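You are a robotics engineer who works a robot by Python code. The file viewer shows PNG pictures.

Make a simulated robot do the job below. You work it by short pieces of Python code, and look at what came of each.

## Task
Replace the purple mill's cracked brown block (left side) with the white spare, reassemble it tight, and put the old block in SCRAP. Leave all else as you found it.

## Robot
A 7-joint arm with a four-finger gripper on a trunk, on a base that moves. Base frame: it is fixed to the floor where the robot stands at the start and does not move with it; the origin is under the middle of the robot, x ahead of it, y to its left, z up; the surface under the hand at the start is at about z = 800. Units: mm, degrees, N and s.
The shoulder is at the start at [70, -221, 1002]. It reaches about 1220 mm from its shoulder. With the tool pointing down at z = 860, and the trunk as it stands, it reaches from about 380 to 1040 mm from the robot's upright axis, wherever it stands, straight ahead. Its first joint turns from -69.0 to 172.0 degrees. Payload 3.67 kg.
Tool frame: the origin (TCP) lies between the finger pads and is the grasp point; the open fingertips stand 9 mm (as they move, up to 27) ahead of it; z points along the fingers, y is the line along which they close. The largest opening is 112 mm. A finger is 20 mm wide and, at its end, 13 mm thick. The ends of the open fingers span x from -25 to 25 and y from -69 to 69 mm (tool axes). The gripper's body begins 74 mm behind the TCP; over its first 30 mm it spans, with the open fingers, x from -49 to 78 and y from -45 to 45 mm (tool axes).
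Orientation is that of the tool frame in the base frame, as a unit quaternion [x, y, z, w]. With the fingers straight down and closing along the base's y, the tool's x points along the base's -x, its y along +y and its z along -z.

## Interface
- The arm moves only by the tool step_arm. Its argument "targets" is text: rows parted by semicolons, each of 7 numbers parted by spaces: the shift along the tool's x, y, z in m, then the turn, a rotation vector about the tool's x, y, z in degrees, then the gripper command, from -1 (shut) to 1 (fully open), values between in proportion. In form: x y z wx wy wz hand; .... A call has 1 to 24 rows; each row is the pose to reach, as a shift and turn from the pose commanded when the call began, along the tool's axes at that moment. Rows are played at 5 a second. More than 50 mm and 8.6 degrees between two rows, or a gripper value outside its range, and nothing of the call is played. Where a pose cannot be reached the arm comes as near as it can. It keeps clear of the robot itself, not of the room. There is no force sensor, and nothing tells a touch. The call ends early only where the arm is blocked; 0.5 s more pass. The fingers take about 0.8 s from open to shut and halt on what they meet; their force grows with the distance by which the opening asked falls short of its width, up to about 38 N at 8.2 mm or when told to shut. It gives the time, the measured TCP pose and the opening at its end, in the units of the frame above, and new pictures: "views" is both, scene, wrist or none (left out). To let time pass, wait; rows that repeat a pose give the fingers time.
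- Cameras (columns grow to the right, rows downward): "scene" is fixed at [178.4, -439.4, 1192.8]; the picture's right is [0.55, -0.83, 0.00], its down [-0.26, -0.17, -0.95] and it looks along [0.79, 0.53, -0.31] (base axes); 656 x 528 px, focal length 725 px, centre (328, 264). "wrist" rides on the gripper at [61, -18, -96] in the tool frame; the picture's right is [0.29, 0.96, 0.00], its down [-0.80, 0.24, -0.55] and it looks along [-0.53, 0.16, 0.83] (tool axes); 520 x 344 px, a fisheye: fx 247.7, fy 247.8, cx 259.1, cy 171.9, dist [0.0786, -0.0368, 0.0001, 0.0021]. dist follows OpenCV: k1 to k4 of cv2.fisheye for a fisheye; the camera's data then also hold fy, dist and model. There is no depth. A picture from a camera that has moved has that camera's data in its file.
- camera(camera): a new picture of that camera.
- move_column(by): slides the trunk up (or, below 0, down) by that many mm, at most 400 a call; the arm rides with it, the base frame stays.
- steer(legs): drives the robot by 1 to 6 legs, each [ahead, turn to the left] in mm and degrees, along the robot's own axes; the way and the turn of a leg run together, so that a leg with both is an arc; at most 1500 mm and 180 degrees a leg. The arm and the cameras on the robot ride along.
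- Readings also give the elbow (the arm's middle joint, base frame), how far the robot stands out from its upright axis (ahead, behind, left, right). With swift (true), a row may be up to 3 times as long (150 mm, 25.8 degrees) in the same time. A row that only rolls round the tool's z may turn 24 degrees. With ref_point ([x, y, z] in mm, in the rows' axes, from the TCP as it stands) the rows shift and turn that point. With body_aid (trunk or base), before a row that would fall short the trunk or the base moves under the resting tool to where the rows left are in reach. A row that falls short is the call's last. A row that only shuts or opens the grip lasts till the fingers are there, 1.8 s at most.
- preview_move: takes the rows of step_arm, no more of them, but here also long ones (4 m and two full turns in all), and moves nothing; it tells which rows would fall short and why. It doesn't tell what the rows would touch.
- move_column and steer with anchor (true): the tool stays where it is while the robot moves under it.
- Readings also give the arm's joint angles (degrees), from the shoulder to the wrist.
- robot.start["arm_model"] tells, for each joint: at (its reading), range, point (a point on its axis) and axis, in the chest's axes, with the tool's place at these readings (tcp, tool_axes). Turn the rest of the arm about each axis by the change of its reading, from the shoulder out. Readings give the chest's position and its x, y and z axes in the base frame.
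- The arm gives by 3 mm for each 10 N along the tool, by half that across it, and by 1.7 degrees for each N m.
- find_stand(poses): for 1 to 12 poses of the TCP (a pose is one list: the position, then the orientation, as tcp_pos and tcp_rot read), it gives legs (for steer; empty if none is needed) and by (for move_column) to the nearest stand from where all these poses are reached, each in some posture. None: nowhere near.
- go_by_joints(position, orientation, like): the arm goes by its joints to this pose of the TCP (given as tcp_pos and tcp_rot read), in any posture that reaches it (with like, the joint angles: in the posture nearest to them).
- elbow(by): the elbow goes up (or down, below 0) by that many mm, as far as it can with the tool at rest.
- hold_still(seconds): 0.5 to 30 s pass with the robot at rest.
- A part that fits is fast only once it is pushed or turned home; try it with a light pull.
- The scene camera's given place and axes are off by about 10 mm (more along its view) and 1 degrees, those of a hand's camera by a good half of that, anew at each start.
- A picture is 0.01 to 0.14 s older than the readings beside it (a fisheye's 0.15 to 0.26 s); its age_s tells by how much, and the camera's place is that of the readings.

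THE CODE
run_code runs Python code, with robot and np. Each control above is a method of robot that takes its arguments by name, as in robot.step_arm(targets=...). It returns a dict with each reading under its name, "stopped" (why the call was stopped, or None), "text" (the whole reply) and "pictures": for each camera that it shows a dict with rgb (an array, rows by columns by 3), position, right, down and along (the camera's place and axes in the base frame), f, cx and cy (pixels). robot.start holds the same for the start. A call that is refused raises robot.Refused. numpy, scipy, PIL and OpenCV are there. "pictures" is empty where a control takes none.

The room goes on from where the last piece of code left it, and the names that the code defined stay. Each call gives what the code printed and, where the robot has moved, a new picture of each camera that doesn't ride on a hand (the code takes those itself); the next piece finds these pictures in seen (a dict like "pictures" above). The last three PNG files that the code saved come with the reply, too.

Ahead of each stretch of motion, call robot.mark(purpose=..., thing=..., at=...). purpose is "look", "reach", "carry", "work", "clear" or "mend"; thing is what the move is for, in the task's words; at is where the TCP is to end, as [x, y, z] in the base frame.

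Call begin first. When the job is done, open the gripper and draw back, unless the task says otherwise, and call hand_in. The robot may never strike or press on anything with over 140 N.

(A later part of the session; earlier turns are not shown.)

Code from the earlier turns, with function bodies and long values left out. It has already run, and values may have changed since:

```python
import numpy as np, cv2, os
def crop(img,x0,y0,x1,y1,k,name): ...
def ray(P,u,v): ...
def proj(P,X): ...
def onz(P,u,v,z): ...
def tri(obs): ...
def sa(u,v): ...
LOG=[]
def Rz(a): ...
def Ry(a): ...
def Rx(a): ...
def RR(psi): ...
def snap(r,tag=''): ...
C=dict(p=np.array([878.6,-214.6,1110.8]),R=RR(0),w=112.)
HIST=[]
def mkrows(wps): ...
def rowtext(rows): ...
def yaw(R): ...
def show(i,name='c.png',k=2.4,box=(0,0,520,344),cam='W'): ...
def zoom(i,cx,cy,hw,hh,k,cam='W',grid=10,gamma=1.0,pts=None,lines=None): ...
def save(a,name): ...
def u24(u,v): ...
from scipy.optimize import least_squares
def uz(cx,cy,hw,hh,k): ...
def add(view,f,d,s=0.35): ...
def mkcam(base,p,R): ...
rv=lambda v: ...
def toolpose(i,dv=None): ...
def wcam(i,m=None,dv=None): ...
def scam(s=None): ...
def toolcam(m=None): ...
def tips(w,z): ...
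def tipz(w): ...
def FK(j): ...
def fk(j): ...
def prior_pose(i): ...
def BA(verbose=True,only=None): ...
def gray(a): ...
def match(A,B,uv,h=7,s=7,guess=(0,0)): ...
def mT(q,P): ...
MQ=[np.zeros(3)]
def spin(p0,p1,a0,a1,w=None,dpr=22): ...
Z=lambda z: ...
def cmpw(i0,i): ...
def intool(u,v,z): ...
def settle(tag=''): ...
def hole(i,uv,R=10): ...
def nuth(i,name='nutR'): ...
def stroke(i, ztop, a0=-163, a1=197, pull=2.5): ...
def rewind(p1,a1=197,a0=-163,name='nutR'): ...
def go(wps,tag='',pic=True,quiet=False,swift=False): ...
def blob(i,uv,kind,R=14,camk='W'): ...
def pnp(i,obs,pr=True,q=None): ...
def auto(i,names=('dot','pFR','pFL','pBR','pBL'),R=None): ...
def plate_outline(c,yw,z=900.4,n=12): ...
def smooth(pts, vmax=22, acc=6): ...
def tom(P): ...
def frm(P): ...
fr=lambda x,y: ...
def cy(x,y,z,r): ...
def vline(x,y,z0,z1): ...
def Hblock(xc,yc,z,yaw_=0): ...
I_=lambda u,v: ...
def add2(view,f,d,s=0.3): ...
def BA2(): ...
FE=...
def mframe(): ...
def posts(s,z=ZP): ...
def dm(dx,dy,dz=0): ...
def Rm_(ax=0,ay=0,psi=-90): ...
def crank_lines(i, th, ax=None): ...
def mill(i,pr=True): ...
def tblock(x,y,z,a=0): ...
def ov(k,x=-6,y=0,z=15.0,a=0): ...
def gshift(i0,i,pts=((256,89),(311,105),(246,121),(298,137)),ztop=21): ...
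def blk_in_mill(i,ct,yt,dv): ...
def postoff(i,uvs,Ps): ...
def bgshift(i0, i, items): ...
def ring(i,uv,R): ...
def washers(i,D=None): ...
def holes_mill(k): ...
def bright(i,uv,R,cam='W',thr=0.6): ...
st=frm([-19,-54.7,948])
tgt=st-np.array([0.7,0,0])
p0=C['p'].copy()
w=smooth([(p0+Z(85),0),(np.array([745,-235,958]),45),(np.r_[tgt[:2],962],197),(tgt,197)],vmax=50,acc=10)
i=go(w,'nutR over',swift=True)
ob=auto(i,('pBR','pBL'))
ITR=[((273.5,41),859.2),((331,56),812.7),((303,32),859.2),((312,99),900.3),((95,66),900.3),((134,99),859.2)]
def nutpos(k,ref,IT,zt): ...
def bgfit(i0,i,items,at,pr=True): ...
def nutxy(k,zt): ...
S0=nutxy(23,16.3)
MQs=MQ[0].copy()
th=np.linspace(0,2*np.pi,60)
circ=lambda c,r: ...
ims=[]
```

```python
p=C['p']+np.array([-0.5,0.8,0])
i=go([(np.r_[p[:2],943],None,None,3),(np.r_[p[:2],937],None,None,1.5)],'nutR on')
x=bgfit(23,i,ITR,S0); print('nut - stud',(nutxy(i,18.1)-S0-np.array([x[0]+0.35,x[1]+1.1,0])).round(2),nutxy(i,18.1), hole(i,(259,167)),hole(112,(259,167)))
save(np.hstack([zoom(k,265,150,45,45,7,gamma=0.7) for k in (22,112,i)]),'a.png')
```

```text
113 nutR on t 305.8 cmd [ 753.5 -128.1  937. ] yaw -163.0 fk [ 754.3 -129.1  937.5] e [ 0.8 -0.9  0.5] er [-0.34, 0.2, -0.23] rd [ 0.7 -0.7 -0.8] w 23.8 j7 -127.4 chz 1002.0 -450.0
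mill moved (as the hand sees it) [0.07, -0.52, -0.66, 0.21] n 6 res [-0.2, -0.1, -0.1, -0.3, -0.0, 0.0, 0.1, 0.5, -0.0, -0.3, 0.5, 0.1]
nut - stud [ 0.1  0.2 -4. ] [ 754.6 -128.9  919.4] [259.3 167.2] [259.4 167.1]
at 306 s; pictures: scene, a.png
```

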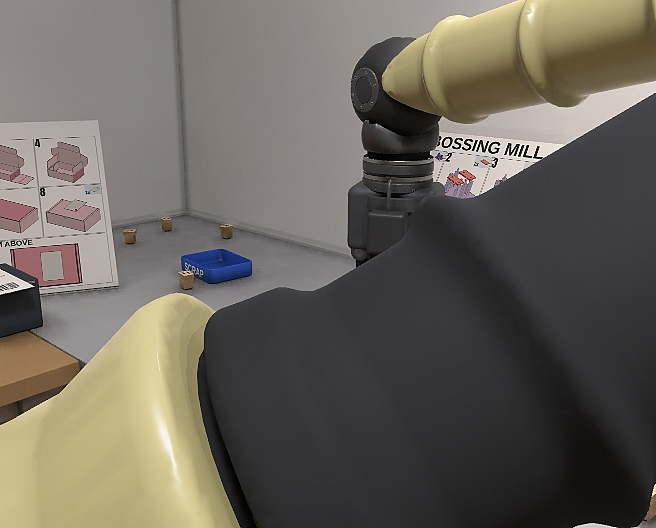

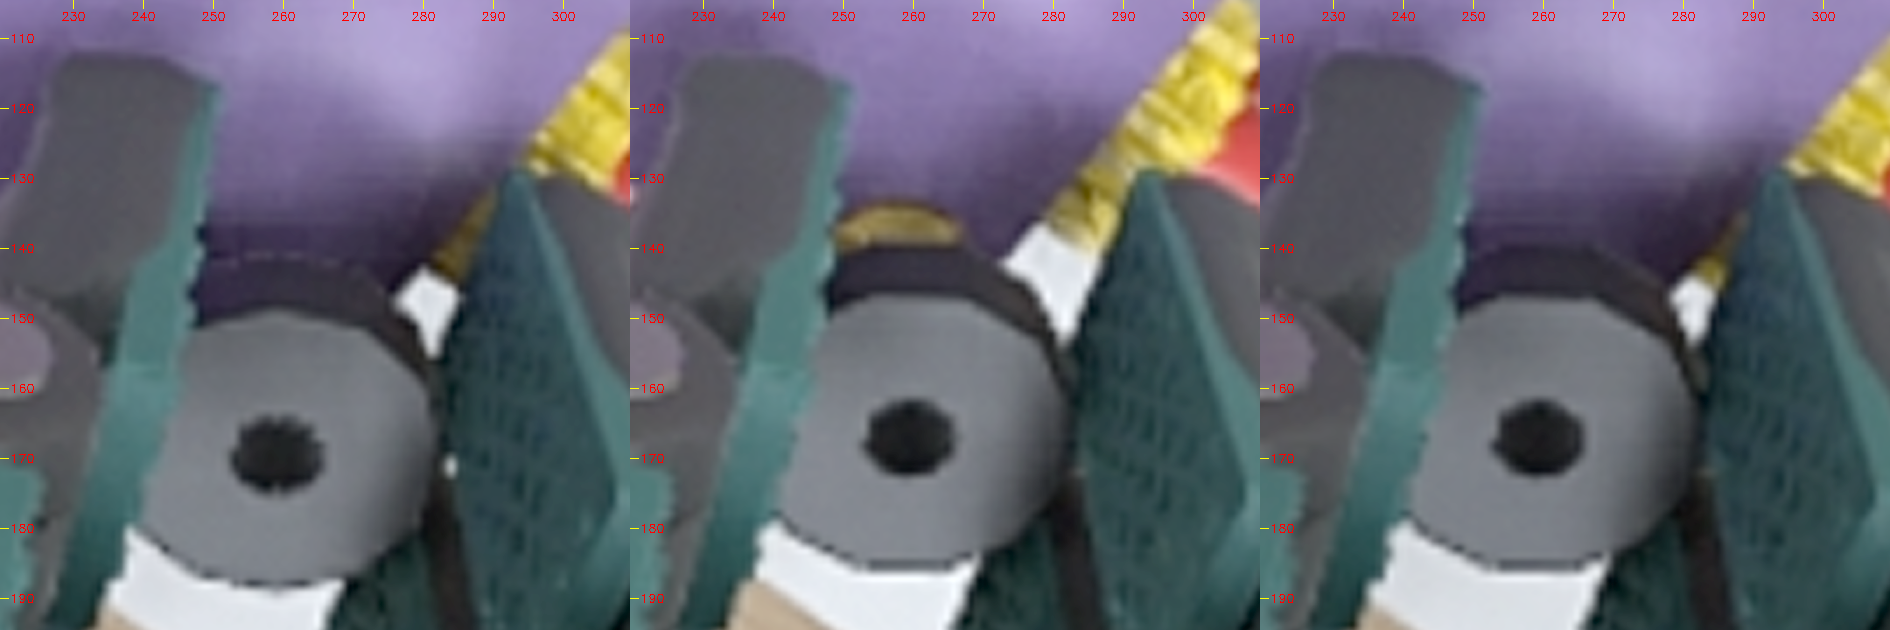

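```python
def screwrows(c,z0,z1,a0,a1,q=(0,0),dpr=22.5,drift=(0,0)):
    n=int(np.ceil(abs(a1-a0)/dpr-1e-6)); out=[]
    for k in range(1,n+1):
        t=k/n; a=a0+(a1-a0)*t; p=np.r_[np.array(c[:2])+np.array(drift)*t,z0+(z1-z0)*t]-RR(a)@np.array([q[0],q[1],0])
        out.append((p,a,None,50,24))
    return out
def play(w,tag):
    try: go(w,tag,pic=False)
    except robot.Refused as e:
        print('refused',e); go(w,tag,pic=False,swift=True)
    return settle(tag)
q=(0.25,0); c=C['p']+C['R']@np.array([q[0],q[1],0])
robot.mark(purpose='work',thing='right nut',at=[c[0],c[1],935])
i=play([(np.r_[C['p'][:2],936],None,None,2)]+screwrows(c,936,935,197,-163,q,drift=(0,-0.4)),'nutR in1')
mill(i); print(nuth(i,'nutR'),nutxy(i,18.1),hole(i,(259,167)))
save(np.hstack([zoom(k,391,350,30,25,9,cam='S',gamma=0.7) for k in (6,21,i)]),'a.png')
```

```text
None nutR in1 t 309.5 cmd [ 753.5 -128.5  935. ] yaw -163.0 fk [ 754.1 -129.4  935.7] e [ 0.6 -0.9  0.7] er [0.27, -0.09, -0.24] rd [0.9 0.1 1.1] w 23.8 j7 157.2 chz 1002.3 -450.0
mill [1.64, -1.85, -0.21] n 9 rms 0.14 taken median shift px [0.19, -0.1]
(np.float64(3.16), 0.89, array([-0.1, -0. ])) [ 754.7 -128.8  918. ] [259.2 167.6]
at 310 s; pictures: scene, a.png
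```

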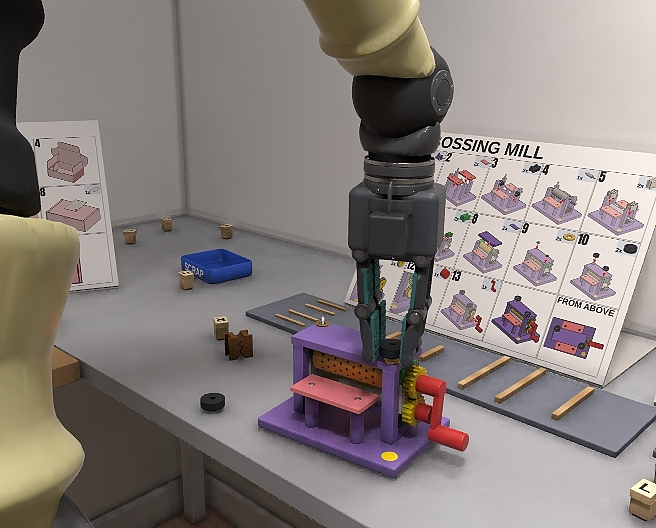

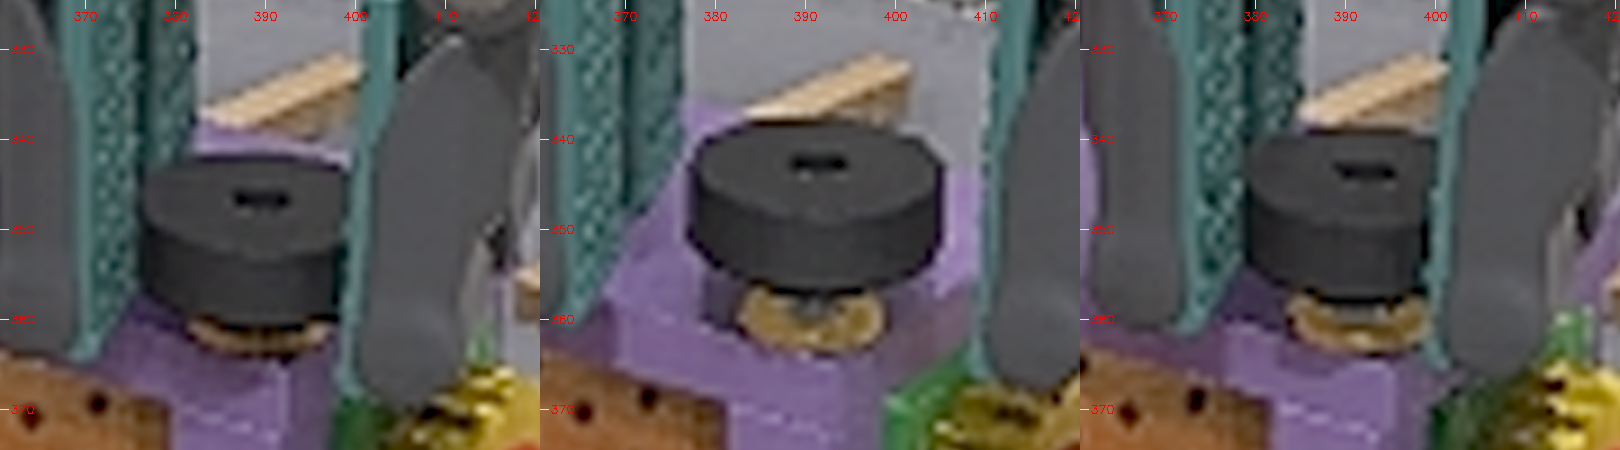

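```python
def cycle(c,z,a0,a1,name,q=(0.1,0),drift=(0,0),dz=None,grip=14):
    dz=abs(a1-a0)/360 if dz is None else dz
    now=C['a']; p0=np.r_[c[:2],z]-RR(a0)@np.array([q[0],q[1],0])
    w=[(None,None,26,5),(None,None,40,5)]+spin(C['p'],p0,now,a0)
    go(w,'rewind',pic=False,quiet=True)
    i=play([(None,None,30,5),(None,None,grip,5),(None,None,grip,5)]+screwrows(c,z,z-dz,a0,a1,q,drift=drift),name+' in'); C['a']=a1
    mill(i); print('height',nuth(i,name),'nut',nutxy(i,17.5),'hole',hole(i,(259,168)),'w',LOG[i]['g']); return i
C['a']=-163; cR=np.array([753.6,-128.05])
robot.mark(purpose='work',thing='right nut',at=[753.5,-128.4,932.5])
i1=cycle(cR,934.5,197,-163,'nutR',drift=(0,-0.3))
h=nuth(i1,'nutR')[0]
if 1.7<h<2.7: i2=cycle(cR,933.5,197,-163,'nutR',drift=(0,-0.3))
else: i2=i1
save(np.hstack([zoom(k,391,350,30,25,9,cam='S',gamma=0.7) for k in (6,i1,i2)]),'a.png')
```

```text
None nutR in t 318.8 cmd [ 753.5 -128.4  933.5] yaw -163.0 fk [ 755.1 -129.   934.4] e [ 1.6 -0.6  0.9] er [0.29, -0.27, -0.25] rd [ 1.1 -1.6 -0.1] w 23.4 j7 158.6 chz 1001.4 -450.0
mill [1.64, -1.84, -0.2] n 9 rms 0.15 taken median shift px [0.02, -0.0]
height (np.float64(2.16), 0.94, array([0.3, 0. ])) nut [ 754.2 -129.6  916.2] hole [259.  169.3] w 23.4
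None nutR in t 328.3 cmd [ 753.5 -128.4  932.5] yaw -163.0 fk [ 754.2 -128.4  932.6] e [ 0.7 -0.1  0.1] er [0.34, -0.51, -0.18] rd [ 1.2 -0.6 -0.4] w 23.7 j7 160.5 chz 1002.4 -450.0
mill [1.59, -1.82, -0.21] n 9 rms 0.16 taken median shift px [-0.05, 0.01]
height (np.float64(1.19), 0.98, array([0.4, 0. ])) nut [ 753.9 -129.5  914.2] hole [259.1 169.1] w 23.7
at 329 s; pictures: scene, a.png
```

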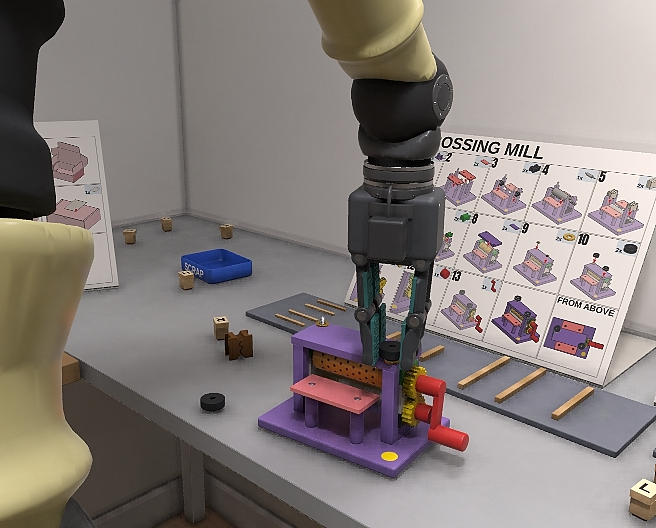

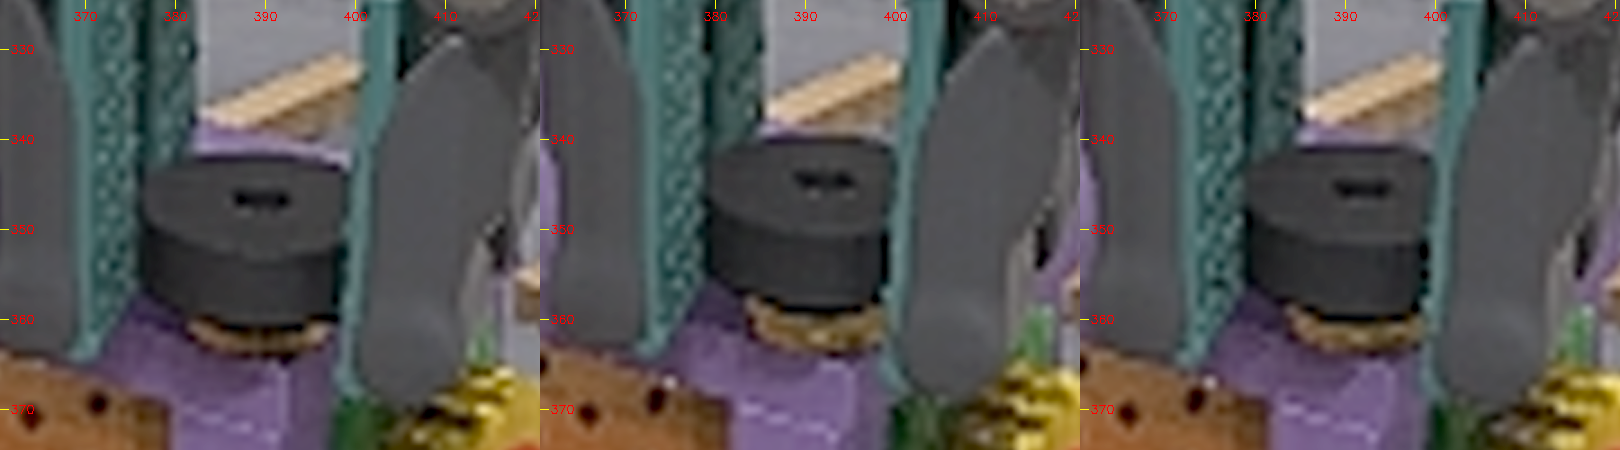

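```python
i3=cycle(cR,932.7,197,-163,'nutR',drift=(0,-0.3))
save(np.hstack([zoom(k,391,350,30,25,9,cam='S',gamma=0.7) for k in (6,i2,i3)]),'a.png')
print([ (k,nuth(k,'nutR')) for k in (5,6)])
```

```text
None nutR in t 337.8 cmd [ 753.5 -128.4  931.7] yaw -163.0 fk [ 754.5 -129.6  931. ] e [ 1.  -1.2 -0.7] er [0.2, -0.02, -0.19] rd [0.4 0.6 0.2] w 23.5 j7 161.7 chz 1001.9 -450.0
mill [1.57, -1.83, -0.22] n 9 rms 0.17 taken median shift px [-0.01, 0.01]
height (np.float64(0.16), 0.98, array([0.3, 0. ])) nut [ 753.3 -129.8  913.3] hole [259.1 169.5] w 23.5
[(5, (np.float64(-0.0), 0.99, array([2.3, 0.1]))), (6, (np.float64(-0.1), 0.98, array([2.7, 0.1])))]
at 338 s; pictures: scene, a.png
```

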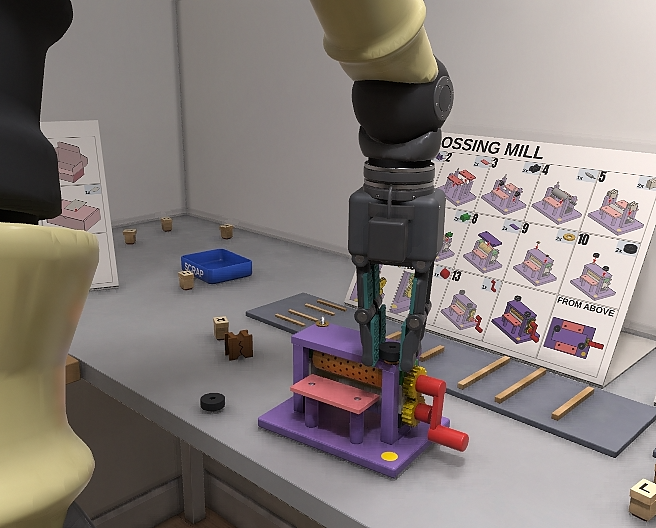

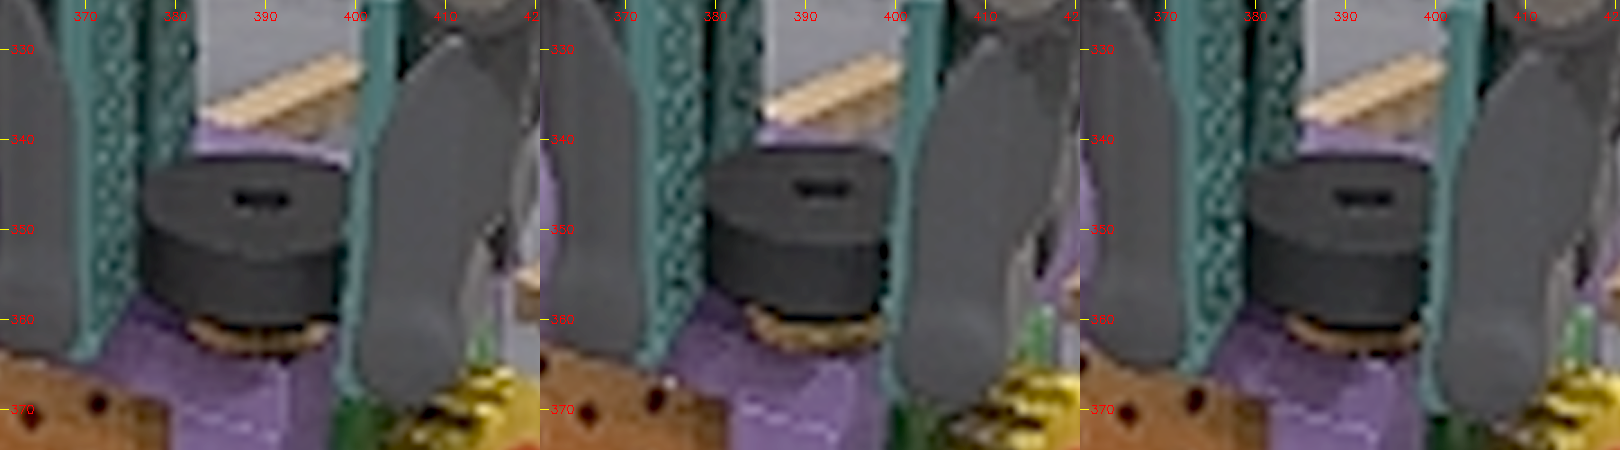

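```python
def millq(i):
    A=gray(LOG[1]['S']['rgb']);B=gray(LOG[i]['S']['rgb']); Sc=scam(); ob=[]
    for P in FE:
        uv=proj(Sc,P); d,c=match(A,B,uv,s=12,guess=proj(Sc,mT(MQ[0],P))-uv)
        if c>0.85: ob.append((P,uv+d))
    if len(ob)<3: return None,0,9
    Ps=np.array([o[0] for o in ob]); U=np.array([o[1] for o in ob])
    o=least_squares(lambda q:(proj(Sc,mT(q,Ps))-U).ravel(),MQ[0],loss='soft_l1',f_scale=0.2)
    return o.x,len(ob),np.sqrt(np.mean(o.fun**2))
p=np.array([753.5,-128.3,932.0]); q0=MQ[0].copy()
go([(None,None,26,5),(None,None,40,5)]+spin(C['p'],p,-163,-43),'rewind',pic=False,quiet=True)
a=-88
i=play([(None,None,30,5),(None,None,14,5),(None,None,14,5),(None,a,None,5,15)],'nutR tight')
x,n,r=millq(i); print(a,x.round(2),n,r,nuth(i,'nutR'),LOG[i]['g'],yaw(fk(LOG[i]['j'])[1])); ks=[i]
save(np.hstack([zoom(k,260,165,45,45,6,gamma=0.6) for k in [i3]+ks]),'a.png')
```

```text
None nutR tight t 342.7 cmd [ 753.5 -128.3  932. ] yaw -88.0 fk [ 754.  -128.4  931.9] e [ 0.5 -0.1 -0.1] er [-0.01, -0.05, 0.89] rd [ 1.1  0.4 -0.2] w 24.6 j7 114.4 chz 1001.8 -450.0
-88 [ 1.5 -1.8 -0.3] 9 0.47805281183942566 (np.float64(-8.26), 0.48, array([-3.7, -0.1])) 24.6 -87.51676962928136
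at 343 s; pictures: scene, a.png
```

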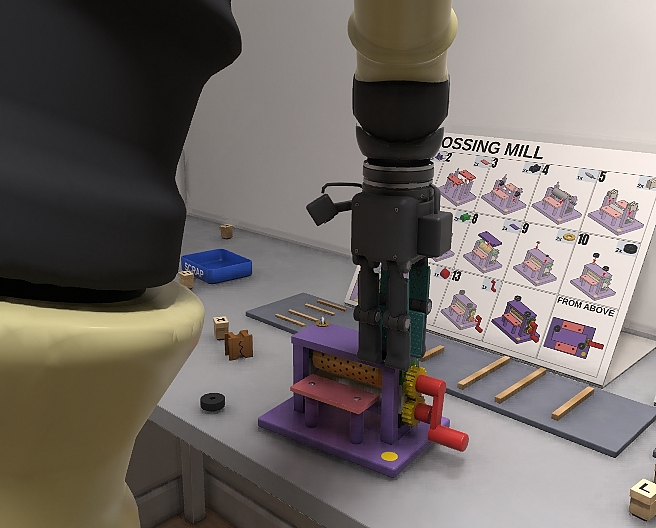

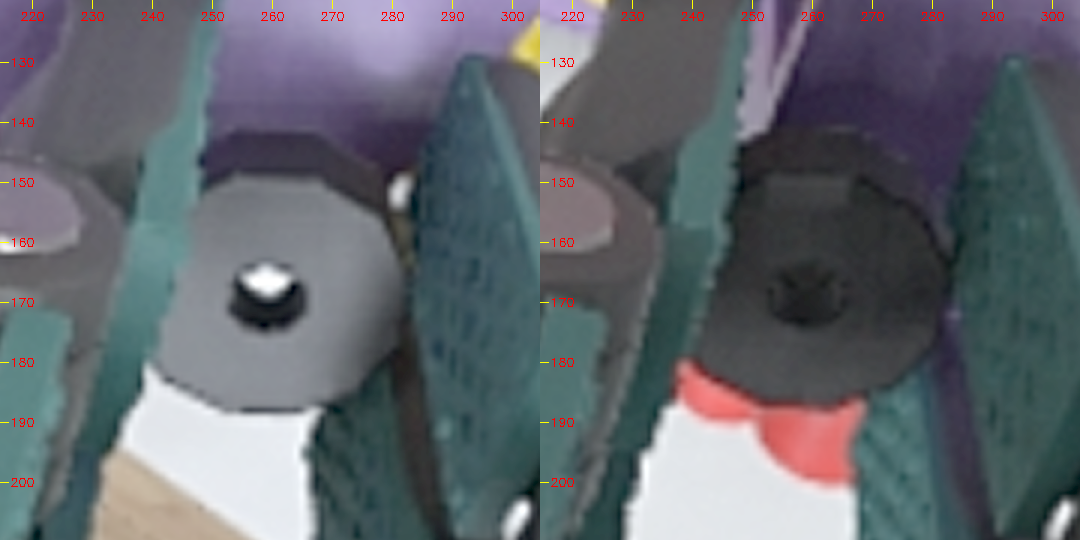

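```python
def nutang(i,zt=17.2):
    # phase of the 12-gon's top face in the tool frame, from its near outline
    g=cv2.GaussianBlur(LOG[i]['W']['rgb'].astype(np.float32),(0,0),0.5); tc=toolcam(); from scipy.ndimage import map_coordinates as mc
    A=np.radians(np.arange(135,226,2.)); rr=np.arange(11,16,0.05); out=[]
    for t in A:
        uv=proj(tc,np.c_[rr*np.cos(t)-0.3,rr*np.sin(t),0*rr+zt]); v=np.stack([mc(g[...,c],[uv[:,1],uv[:,0]],order=1) for c in range(3)],1)
        d=np.linalg.norm(np.gradient(v,axis=0),axis=1); out.append((rr*d**3).sum()/(d**3).sum())
    out=np.array(out); M=np.c_[np.ones_like(A),np.cos(A),np.sin(A),np.cos(12*A),np.sin(12*A)]; c=np.linalg.lstsq(M,out,rcond=None)[0]
    return round(float(np.degrees(np.arctan2(c[4],c[3]))/12),1),round(float(np.hypot(c[3],c[4])),2)
a=-108
i=play([(None,a,None,5,10)],'nutR tight')
x,n,r=millq(i); print(a,x.round(2),n,r,LOG[i]['g'],yaw(fk(LOG[i]['j'])[1])); ks.append(i)
print([nutang(k) for k in [i3]+ks])
save(np.hstack([zoom(k,260,165,45,45,6,gamma=0.6) for k in [i3]+ks]),'a.png')
```

```text
None nutR tight t 344.0 cmd [ 753.5 -128.3  932. ] yaw -108.0 fk [ 754.1 -129.4  931.7] e [ 0.6 -1.1 -0.3] er [-0.05, -0.03, 1.75] rd [ 1.1  0.3 -0.3] w 24.6 j7 127.0 chz 1001.8 -450.0
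-108 [ 1.7 -1.9 -0.4] 10 0.26073920748062906 24.6 -106.64132051233092
[(0.7, 0.38), (5.5, 0.28), (3.1, 0.26)]
at 345 s; pictures: scene, a.png
```

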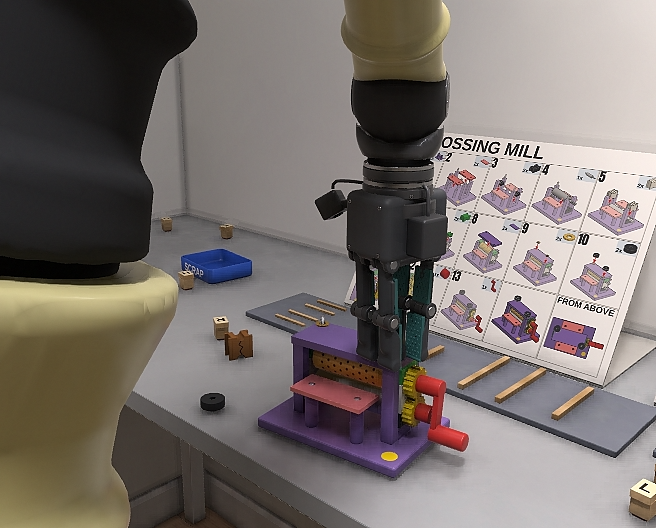

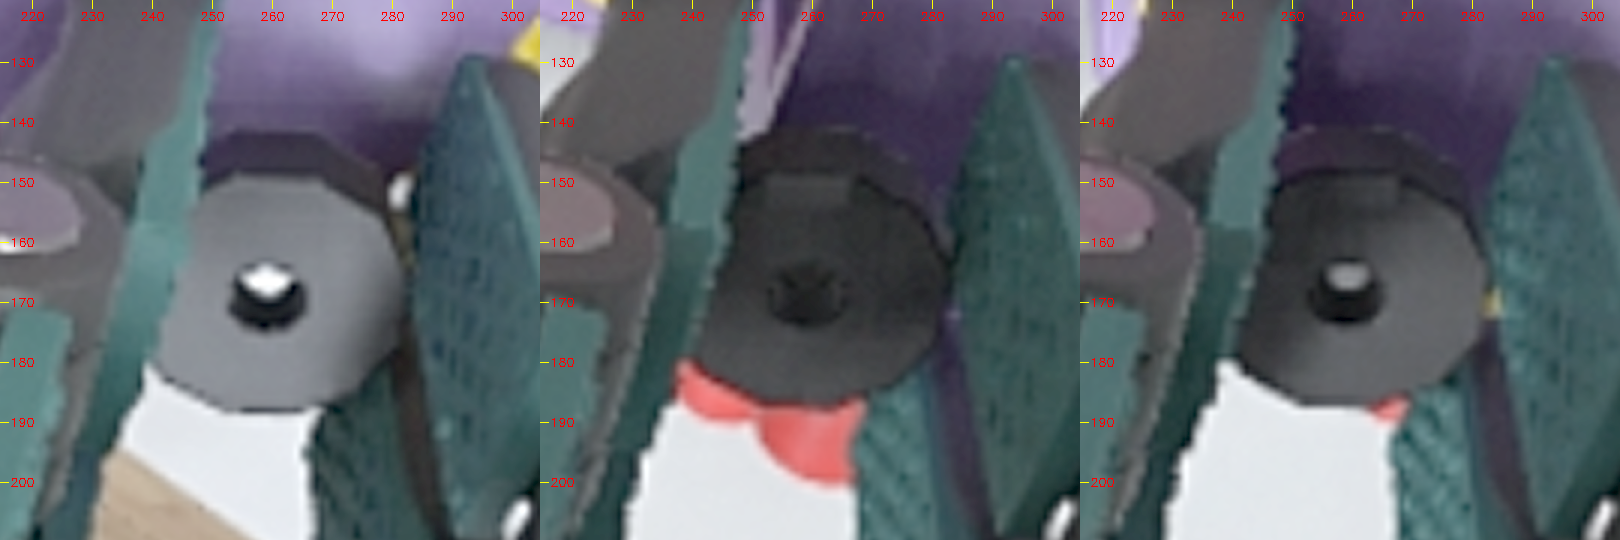

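```python
a=-118
i=play([(None,a,None,5,5)],'nutR tight')
x,n,r=millq(i); print(a,x.round(2),n,r,LOG[i]['g'],yaw(fk(LOG[i]['j'])[1]),yaw(LOG[i]['R'])); ks.append(i)
print([nutang(k) for k in [5,6,7,i3]+ks])
print([(h[0],round(yaw(h[2]),1),round(yaw(fk(h[7])[1]),2)) for h in HIST if h[0] in('turn24','nutR grip','turn168')])
save(np.hstack([zoom(k,260,165,45,45,6,gamma=0.6) for k in ks]),'a.png')
```

```text
None nutR tight t 345.2 cmd [ 753.5 -128.3  932. ] yaw -118.0 fk [ 754.3 -129.   931.6] e [ 0.8 -0.7 -0.4] er [-0.1, -0.12, 1.84] rd [ 1.1  0.4 -0.4] w 24.6 j7 132.8 chz 1001.8 -450.0
-118 [ 1.6 -1.8 -0.2] 10 0.13498116573939115 24.6 -116.68392681928653 -116.8150679841982
[(-12.0, 0.11), (-9.9, 0.25), (-10.4, 0.25), (0.7, 0.38), (5.5, 0.28), (3.1, 0.26), (2.8, 0.16)]
[('nutR grip', np.float64(-163.0), np.float64(-163.04)), ('turn24', np.float64(-139.0), np.float64(-139.01)), ('turn168', np.float64(5.0), np.float64(5.28))]
at 346 s; pictures: scene, a.png
```

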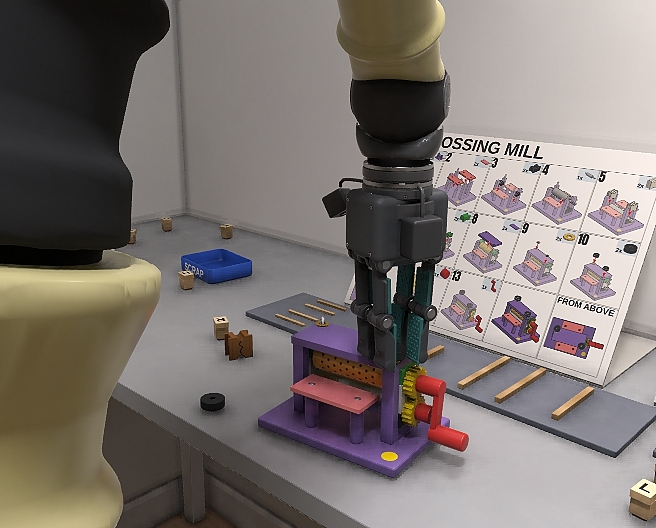

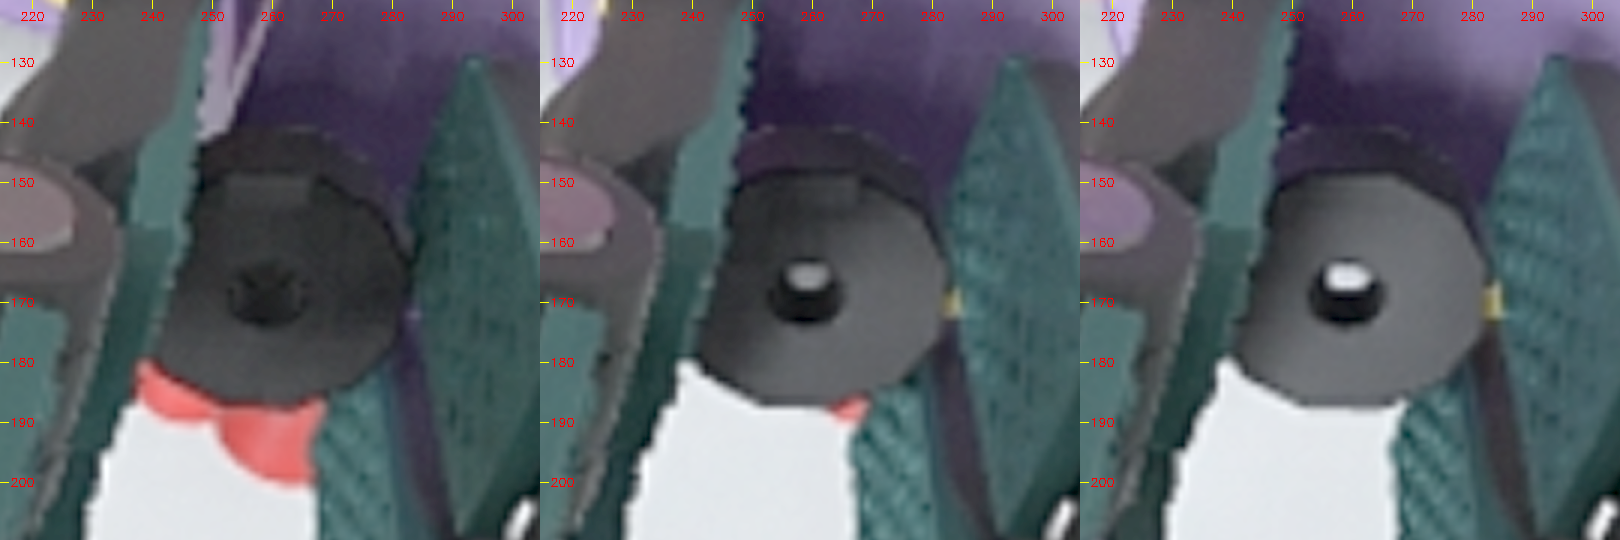

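```python
def rect(i,zt=17.2,H=17,k=16):
    from scipy.ndimage import map_coordinates as mc
    xs=np.arange(-H,H,1/k); X,Y=np.meshgrid(-xs,xs,indexing='ij'); uv=proj(toolcam(),np.c_[X.ravel(),Y.ravel(),0*X.ravel()+zt])
    g=LOG[i]['W']['rgb'].astype(np.float32); a=np.stack([mc(g[...,c],[uv[:,1],uv[:,0]],order=3).reshape(X.shape) for c in range(3)],2)
    a=(255*(np.clip(a,0,255)/255)**0.5).astype(np.uint8).copy(); c=int(H*k)
    for t in range(0,360,30): cv2.line(a,(int(c+14.2*k*np.sin(np.radians(t))),int(c-14.2*k*np.cos(np.radians(t)))),(int(c+16*k*np.sin(np.radians(t))),int(c-16*k*np.cos(np.radians(t)))),(255,0,0),1)
    return a
save(np.vstack([np.hstack([rect(k) for k in (6,23,i3)]),np.hstack([rect(k) for k in ks])]),'a.png')
save(np.hstack([zoom(k,391,350,30,25,9,cam='S',gamma=0.7) for k in ks]),'b.png')
for k in [i3]+ks: print(k,LOG[k]['j'],yaw(LOG[k]['cR']),yaw(fk(LOG[k]['j'])[1]),yaw(LOG[k]['R']))
```

```text
117 [165.6, -9.9, 5.6, 123.7, 12.5, -41.6, 161.8] -163.0 -163.26622345073937 -163.44823065472679
118 [162.3, 7.3, 16.7, 123.7, -17.5, -42.4, 114.6] -88.0 -87.51676962928136 -87.56908626336099
119 [163.4, 3.2, 14.0, 123.7, -10.7, -41.4, 127.3] -108.0 -106.64132051233092 -106.67281506004937
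120 [164.0, 0.7, 12.3, 123.7, -6.3, -41.0, 133.1] -118.00000000000001 -116.68392681928653 -116.8150679841982
at 346 s; pictures: a.png, b.png
```

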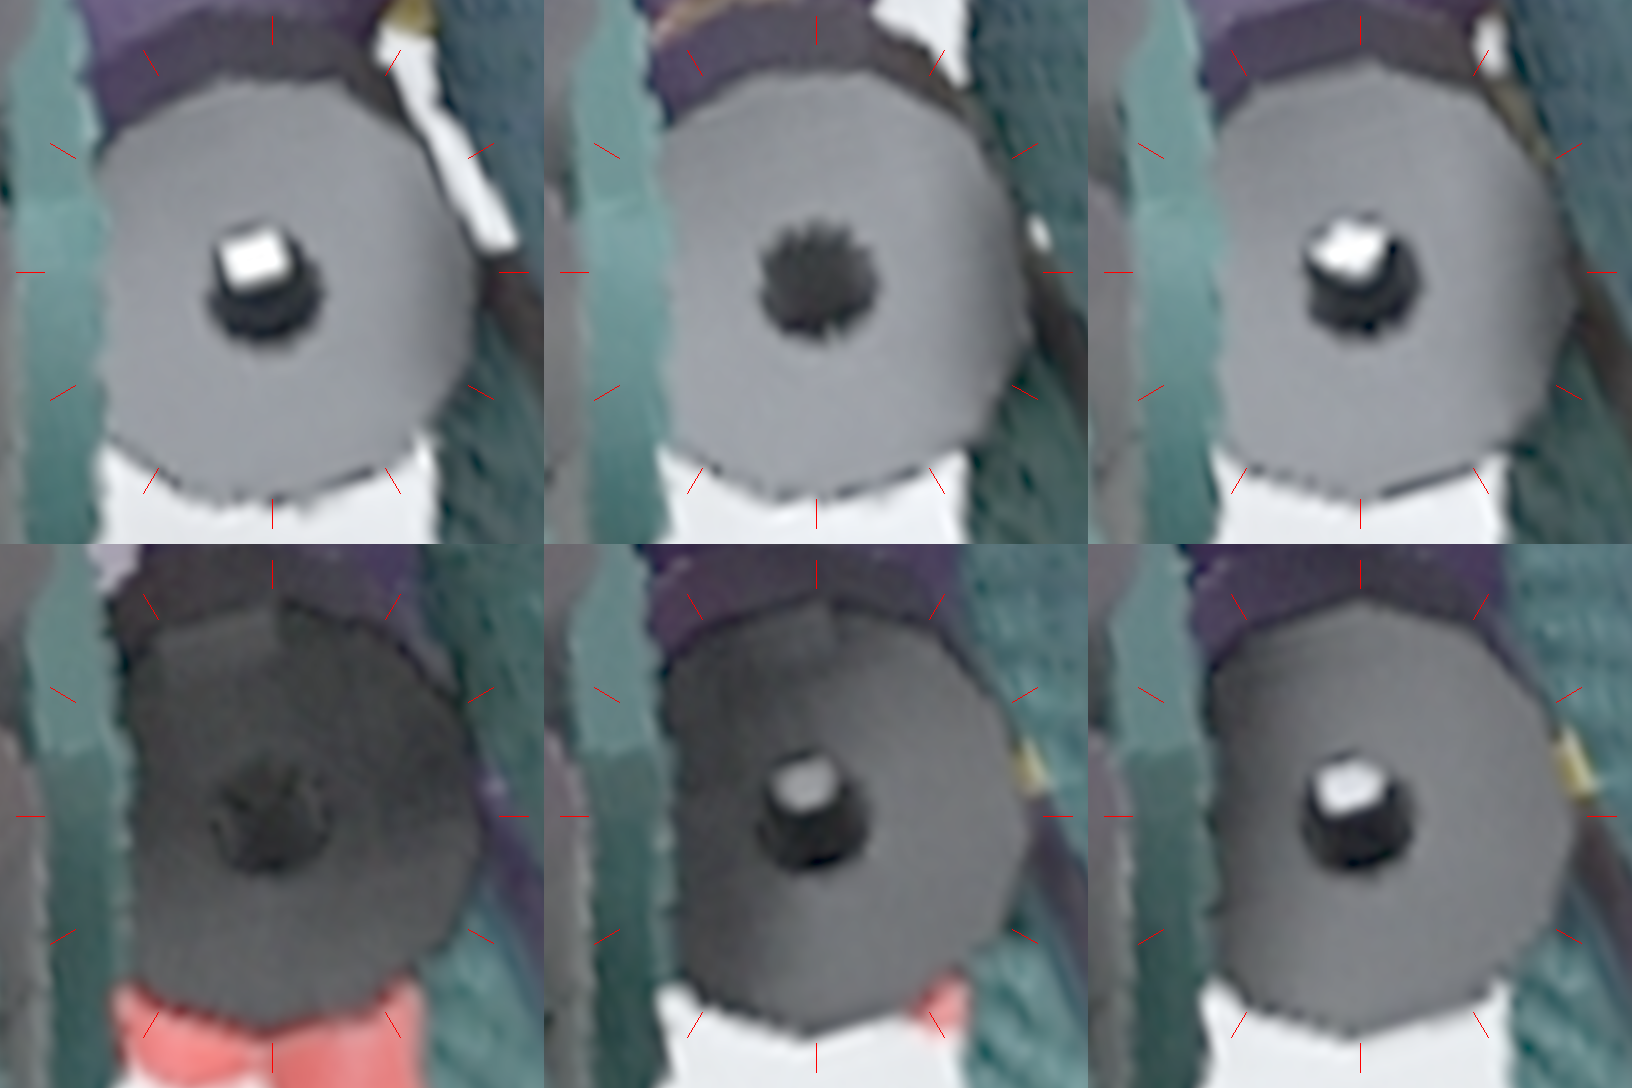

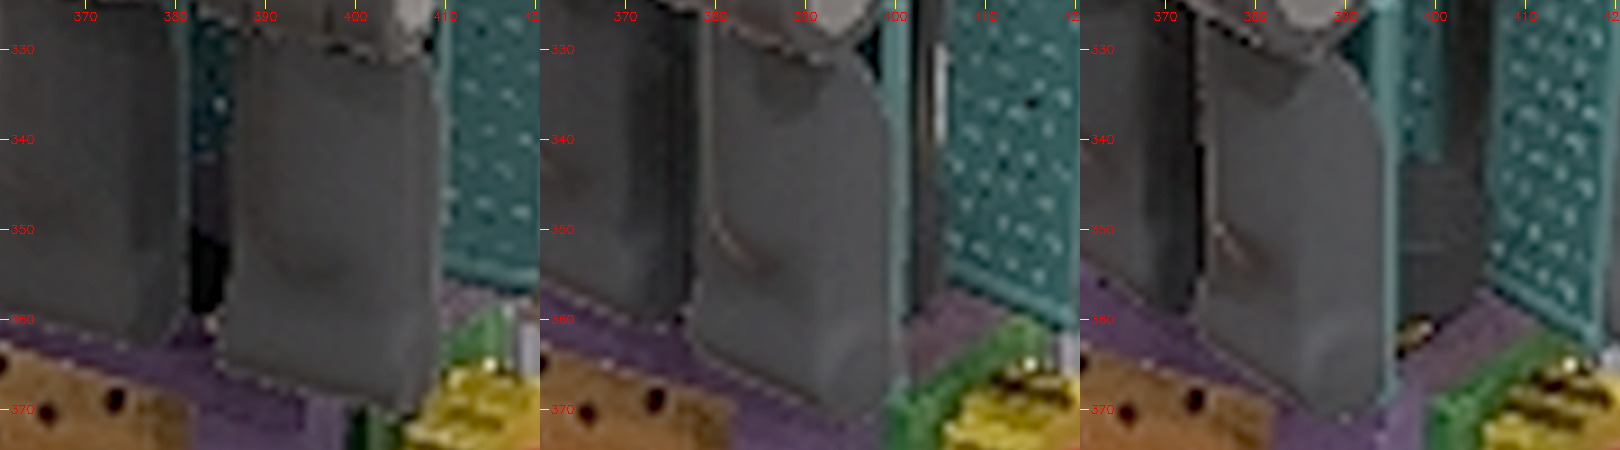

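```python
for a in (-133,-148):
    i=play([(None,a,None,5,7.5)],'nutR tight'); ks.append(i)
    x,n,r=millq(i); lag=yaw(fk(LOG[i]['j'])[1])-a; ph=nutang(i); print(a,x.round(2).tolist(),n,round(r,2),LOG[i]['g'],'lag %.2f'%lag,ph,nuth(i,'nutR'))
    if abs(x[2]+0.25)>0.7 or abs(lag-1.3)>0.5 or abs(LOG[i]['g']-24.6)>0.5: break
save(np.hstack([rect(k) for k in ks[-3:]]),'a.png')
```

```text
None nutR tight t 346.4 cmd [ 753.5 -128.3  932. ] yaw -133.0 fk [ 754.2 -129.   931.4] e [ 0.7 -0.7 -0.6] er [-0.02, -0.06, 2.11] rd [ 1.2  0.3 -0.7] w 25.1 j7 142.2 chz 1002.0 -450.0
-133 [1.59, -1.77, -0.24] 10 0.14 25.6 lag 1.34 (-8.9, 0.13) (np.float64(0.24), 0.81, array([-0.8, -0. ]))
at 347 s; pictures: scene, a.png
```

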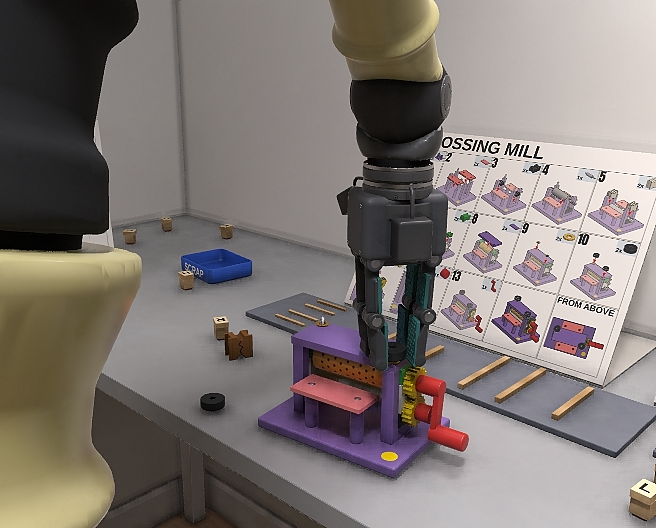

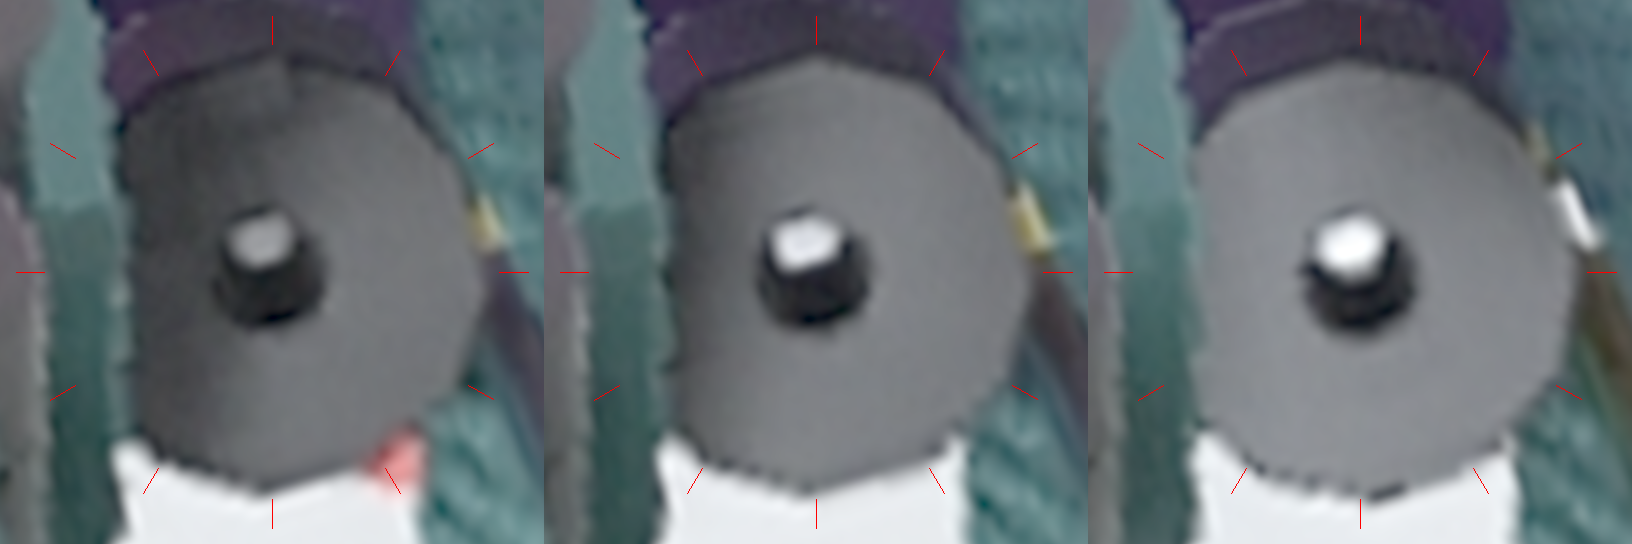

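```python
robot.mark(purpose='clear',thing='right nut',at=(C['p']+Z(30)).tolist())
go([(None,None,27,5),(None,None,40,5)],'nutR free',pic=False,quiet=True)
tgt=np.array([725,80,828.5]); p0=C['p'].copy()
robot.mark(purpose='reach',thing='left nut',at=tgt.tolist())
w=smooth([(p0+Z(32),-133),(np.array([730,45,955]),-62),(np.array([725,80,915]),-50),(tgt,-50)],vmax=38,acc=8)
print([(x[0].round().tolist(),round(x[1])) for x in w])
i=go(w,'nutL pre2',swift=True); mill(i); print(nuth(i,'nutR'))
save(np.hstack([zoom(k,260,165,45,45,6,gamma=0.6) for k in (40,41,i)]),'a.png')
save(np.hstack([zoom(k,391,350,30,25,9,cam='S',gamma=0.7) for k in (1,i)]),'b.png')
```

```text
[([754.0, -128.0, 939.0], -133), ([753.0, -128.0, 954.0], -133), ([752.0, -116.0, 963.0], -128), ([749.0, -96.0, 962.0], -120), ([746.0, -72.0, 961.0], -110), ([743.0, -49.0, 960.0], -100), ([739.0, -25.0, 959.0], -91), ([736.0, -1.0, 957.0], -81), ([733.0, 23.0, 956.0], -71), ([730.0, 46.0, 952.0], -62), ([727.0, 67.0, 930.0], -55), ([725.0, 80.0, 902.0], -50), ([725.0, 80.0, 873.0], -50), ([725.0, 80.0, 851.0], -50), ([725.0, 80.0, 836.0], -50), ([725.0, 80.0, 828.0], -50)]
122 nutL pre2 t 351.9 cmd [725.   80.  828.5] yaw -50.0 fk [724.9  80.8 828.5] e [-0.1  0.8  0. ] er [-0.23, 0.03, -0.14] rd [ 2.   1.7 -0.6] w 39.3 j7 103.7 chz 1001.5 -450.0
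mill [1.59, -1.82, -0.26] n 10 rms 0.14 taken median shift px [0.0, -0.01]
(np.float64(0.07), 1.0, array([0.2, 0. ]))
at 352 s; pictures: scene, a.png, b.png
```

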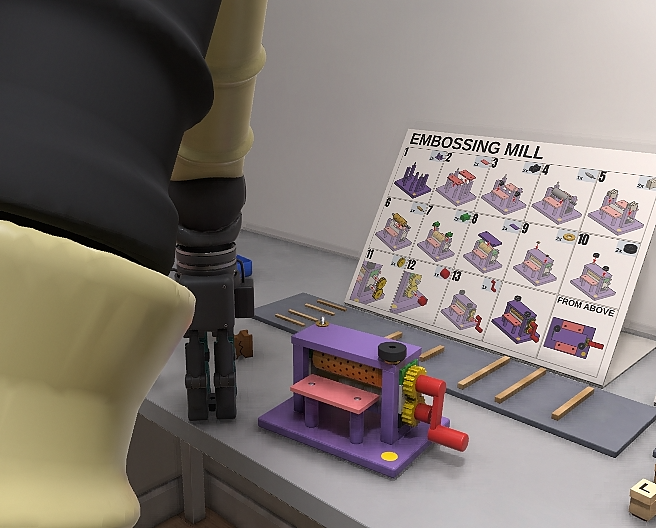

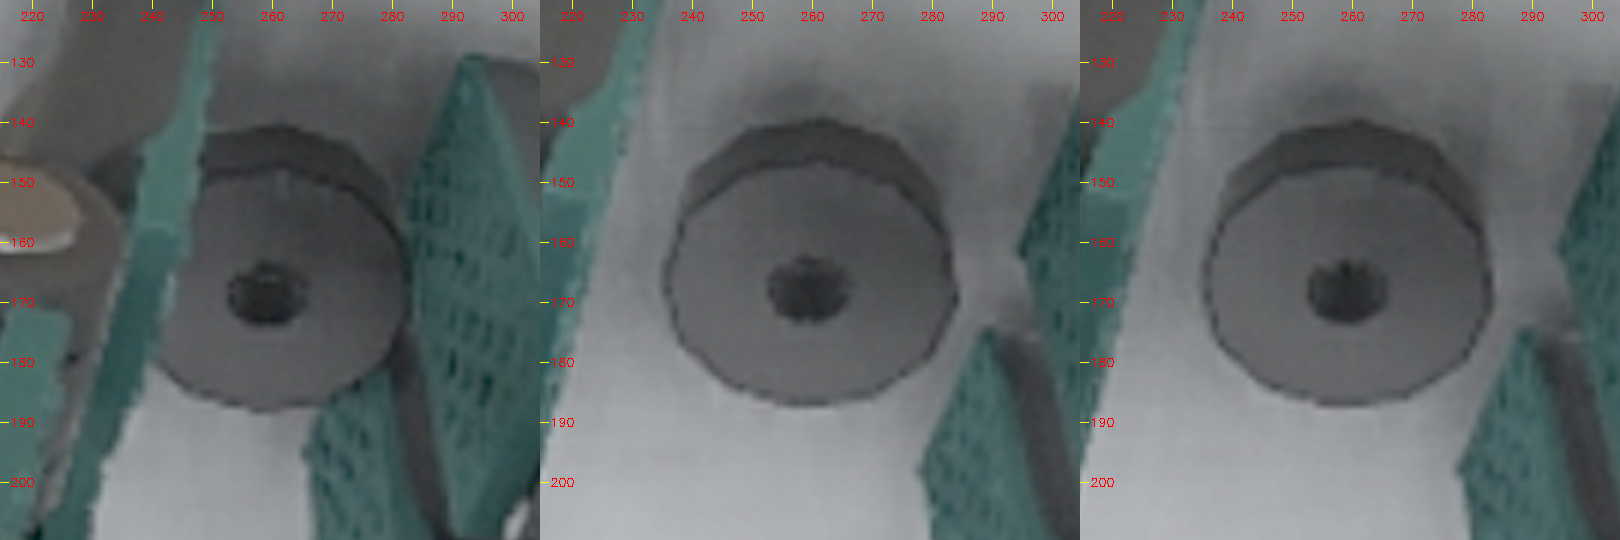

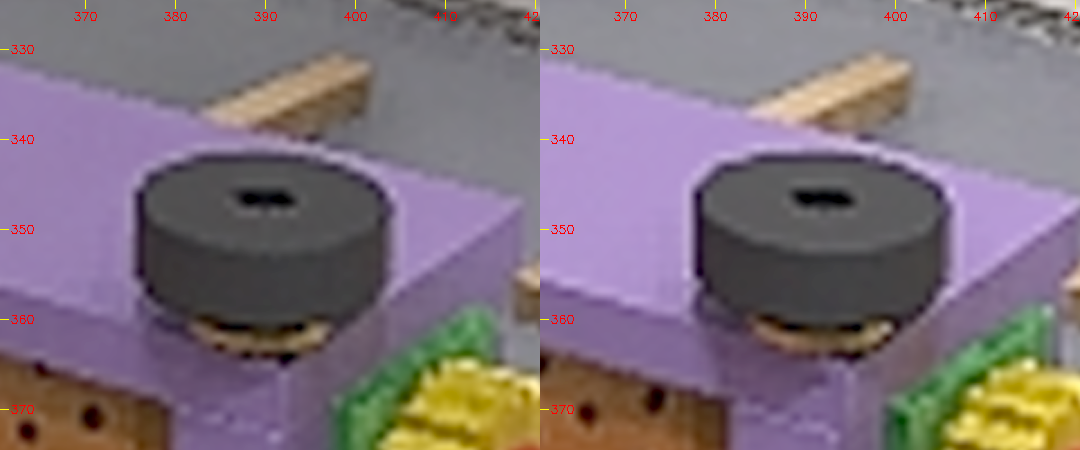

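```python
go([(None,None,35,5),(None,None,30,5),(None,None,14,5),(None,None,14,5)],'nutL regrip',pic=False)
print(C['last']['gripper_width']); assert 22<C['last']['gripper_width']<27
st=frm([19,54.7,947]); print(st); tgt=st+np.array([-0.9,-0.2,0]); p0=C['p'].copy()
robot.mark(purpose='carry',thing='left nut',at=[tgt[0],tgt[1],936])
w=smooth([(p0+Z(70),-50),(np.array([730,72,955]),20),(np.r_[tgt[:2],961],221),(tgt,221)],vmax=52,acc=10)
print([(x[0].round().tolist(),round(x[1])) for x in w])
i=go(w,'nutL over',swift=True)
save(cv2.resize(np.hstack([LOG[35]['W']['rgb'],LOG[i]['W']['rgb']]),None,fx=1.8,fy=1.8,interpolation=cv2.INTER_CUBIC),'b.png')
save(np.hstack([zoom(k,260,125,95,80,5,gamma=0.7) for k in (39,i)]),'a.png')
```

```text
None nutL regrip t 353.2 cmd [725.   80.  828.5] yaw -50.0 fk [726.3  79.9 829.3] e [ 1.3 -0.1  0.8] er [-0.22, -0.0, -0.2] rd [ 2.3  1.3 -0.1] w 23.7 j7 103.6 chz 1001.6 -450.0
23.7
[795.6 -20.6 947. ]
[([725.0, 80.0, 838.0], -50), ([725.0, 80.0, 858.0], -50), ([725.0, 80.0, 887.0], -50), ([726.0, 79.0, 908.0], -39), ([727.0, 77.0, 922.0], -21), ([728.0, 75.0, 937.0], -2), ([730.0, 72.0, 952.0], 17), ([735.0, 65.0, 955.0], 36), ([741.0, 56.0, 956.0], 55), ([747.0, 47.0, 957.0], 74), ([753.0, 38.0, 957.0], 93), ([760.0, 30.0, 958.0], 112), ([766.0, 21.0, 958.0], 131), ([772.0, 12.0, 959.0], 150), ([778.0, 3.0, 959.0], 169), ([784.0, -5.0, 960.0], 188), ([789.0, -12.0, 960.0], 202), ([792.0, -17.0, 961.0], 213), ([794.0, -20.0, 956.0], 220), ([795.0, -21.0, 947.0], 221)]
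123 nutL over t 358.2 cmd [794.7 -20.8 947. ] yaw -139.0 fk [794.5 -20.8 946.7] e [-0.2 -0.  -0.3] er [0.16, 0.06, 0.14] rd [ 0.7 -0.8  0.8] w 23.7 j7 -143.8 chz 1002.4 -450.0
at 358 s; pictures: scene, b.png, a.png
```

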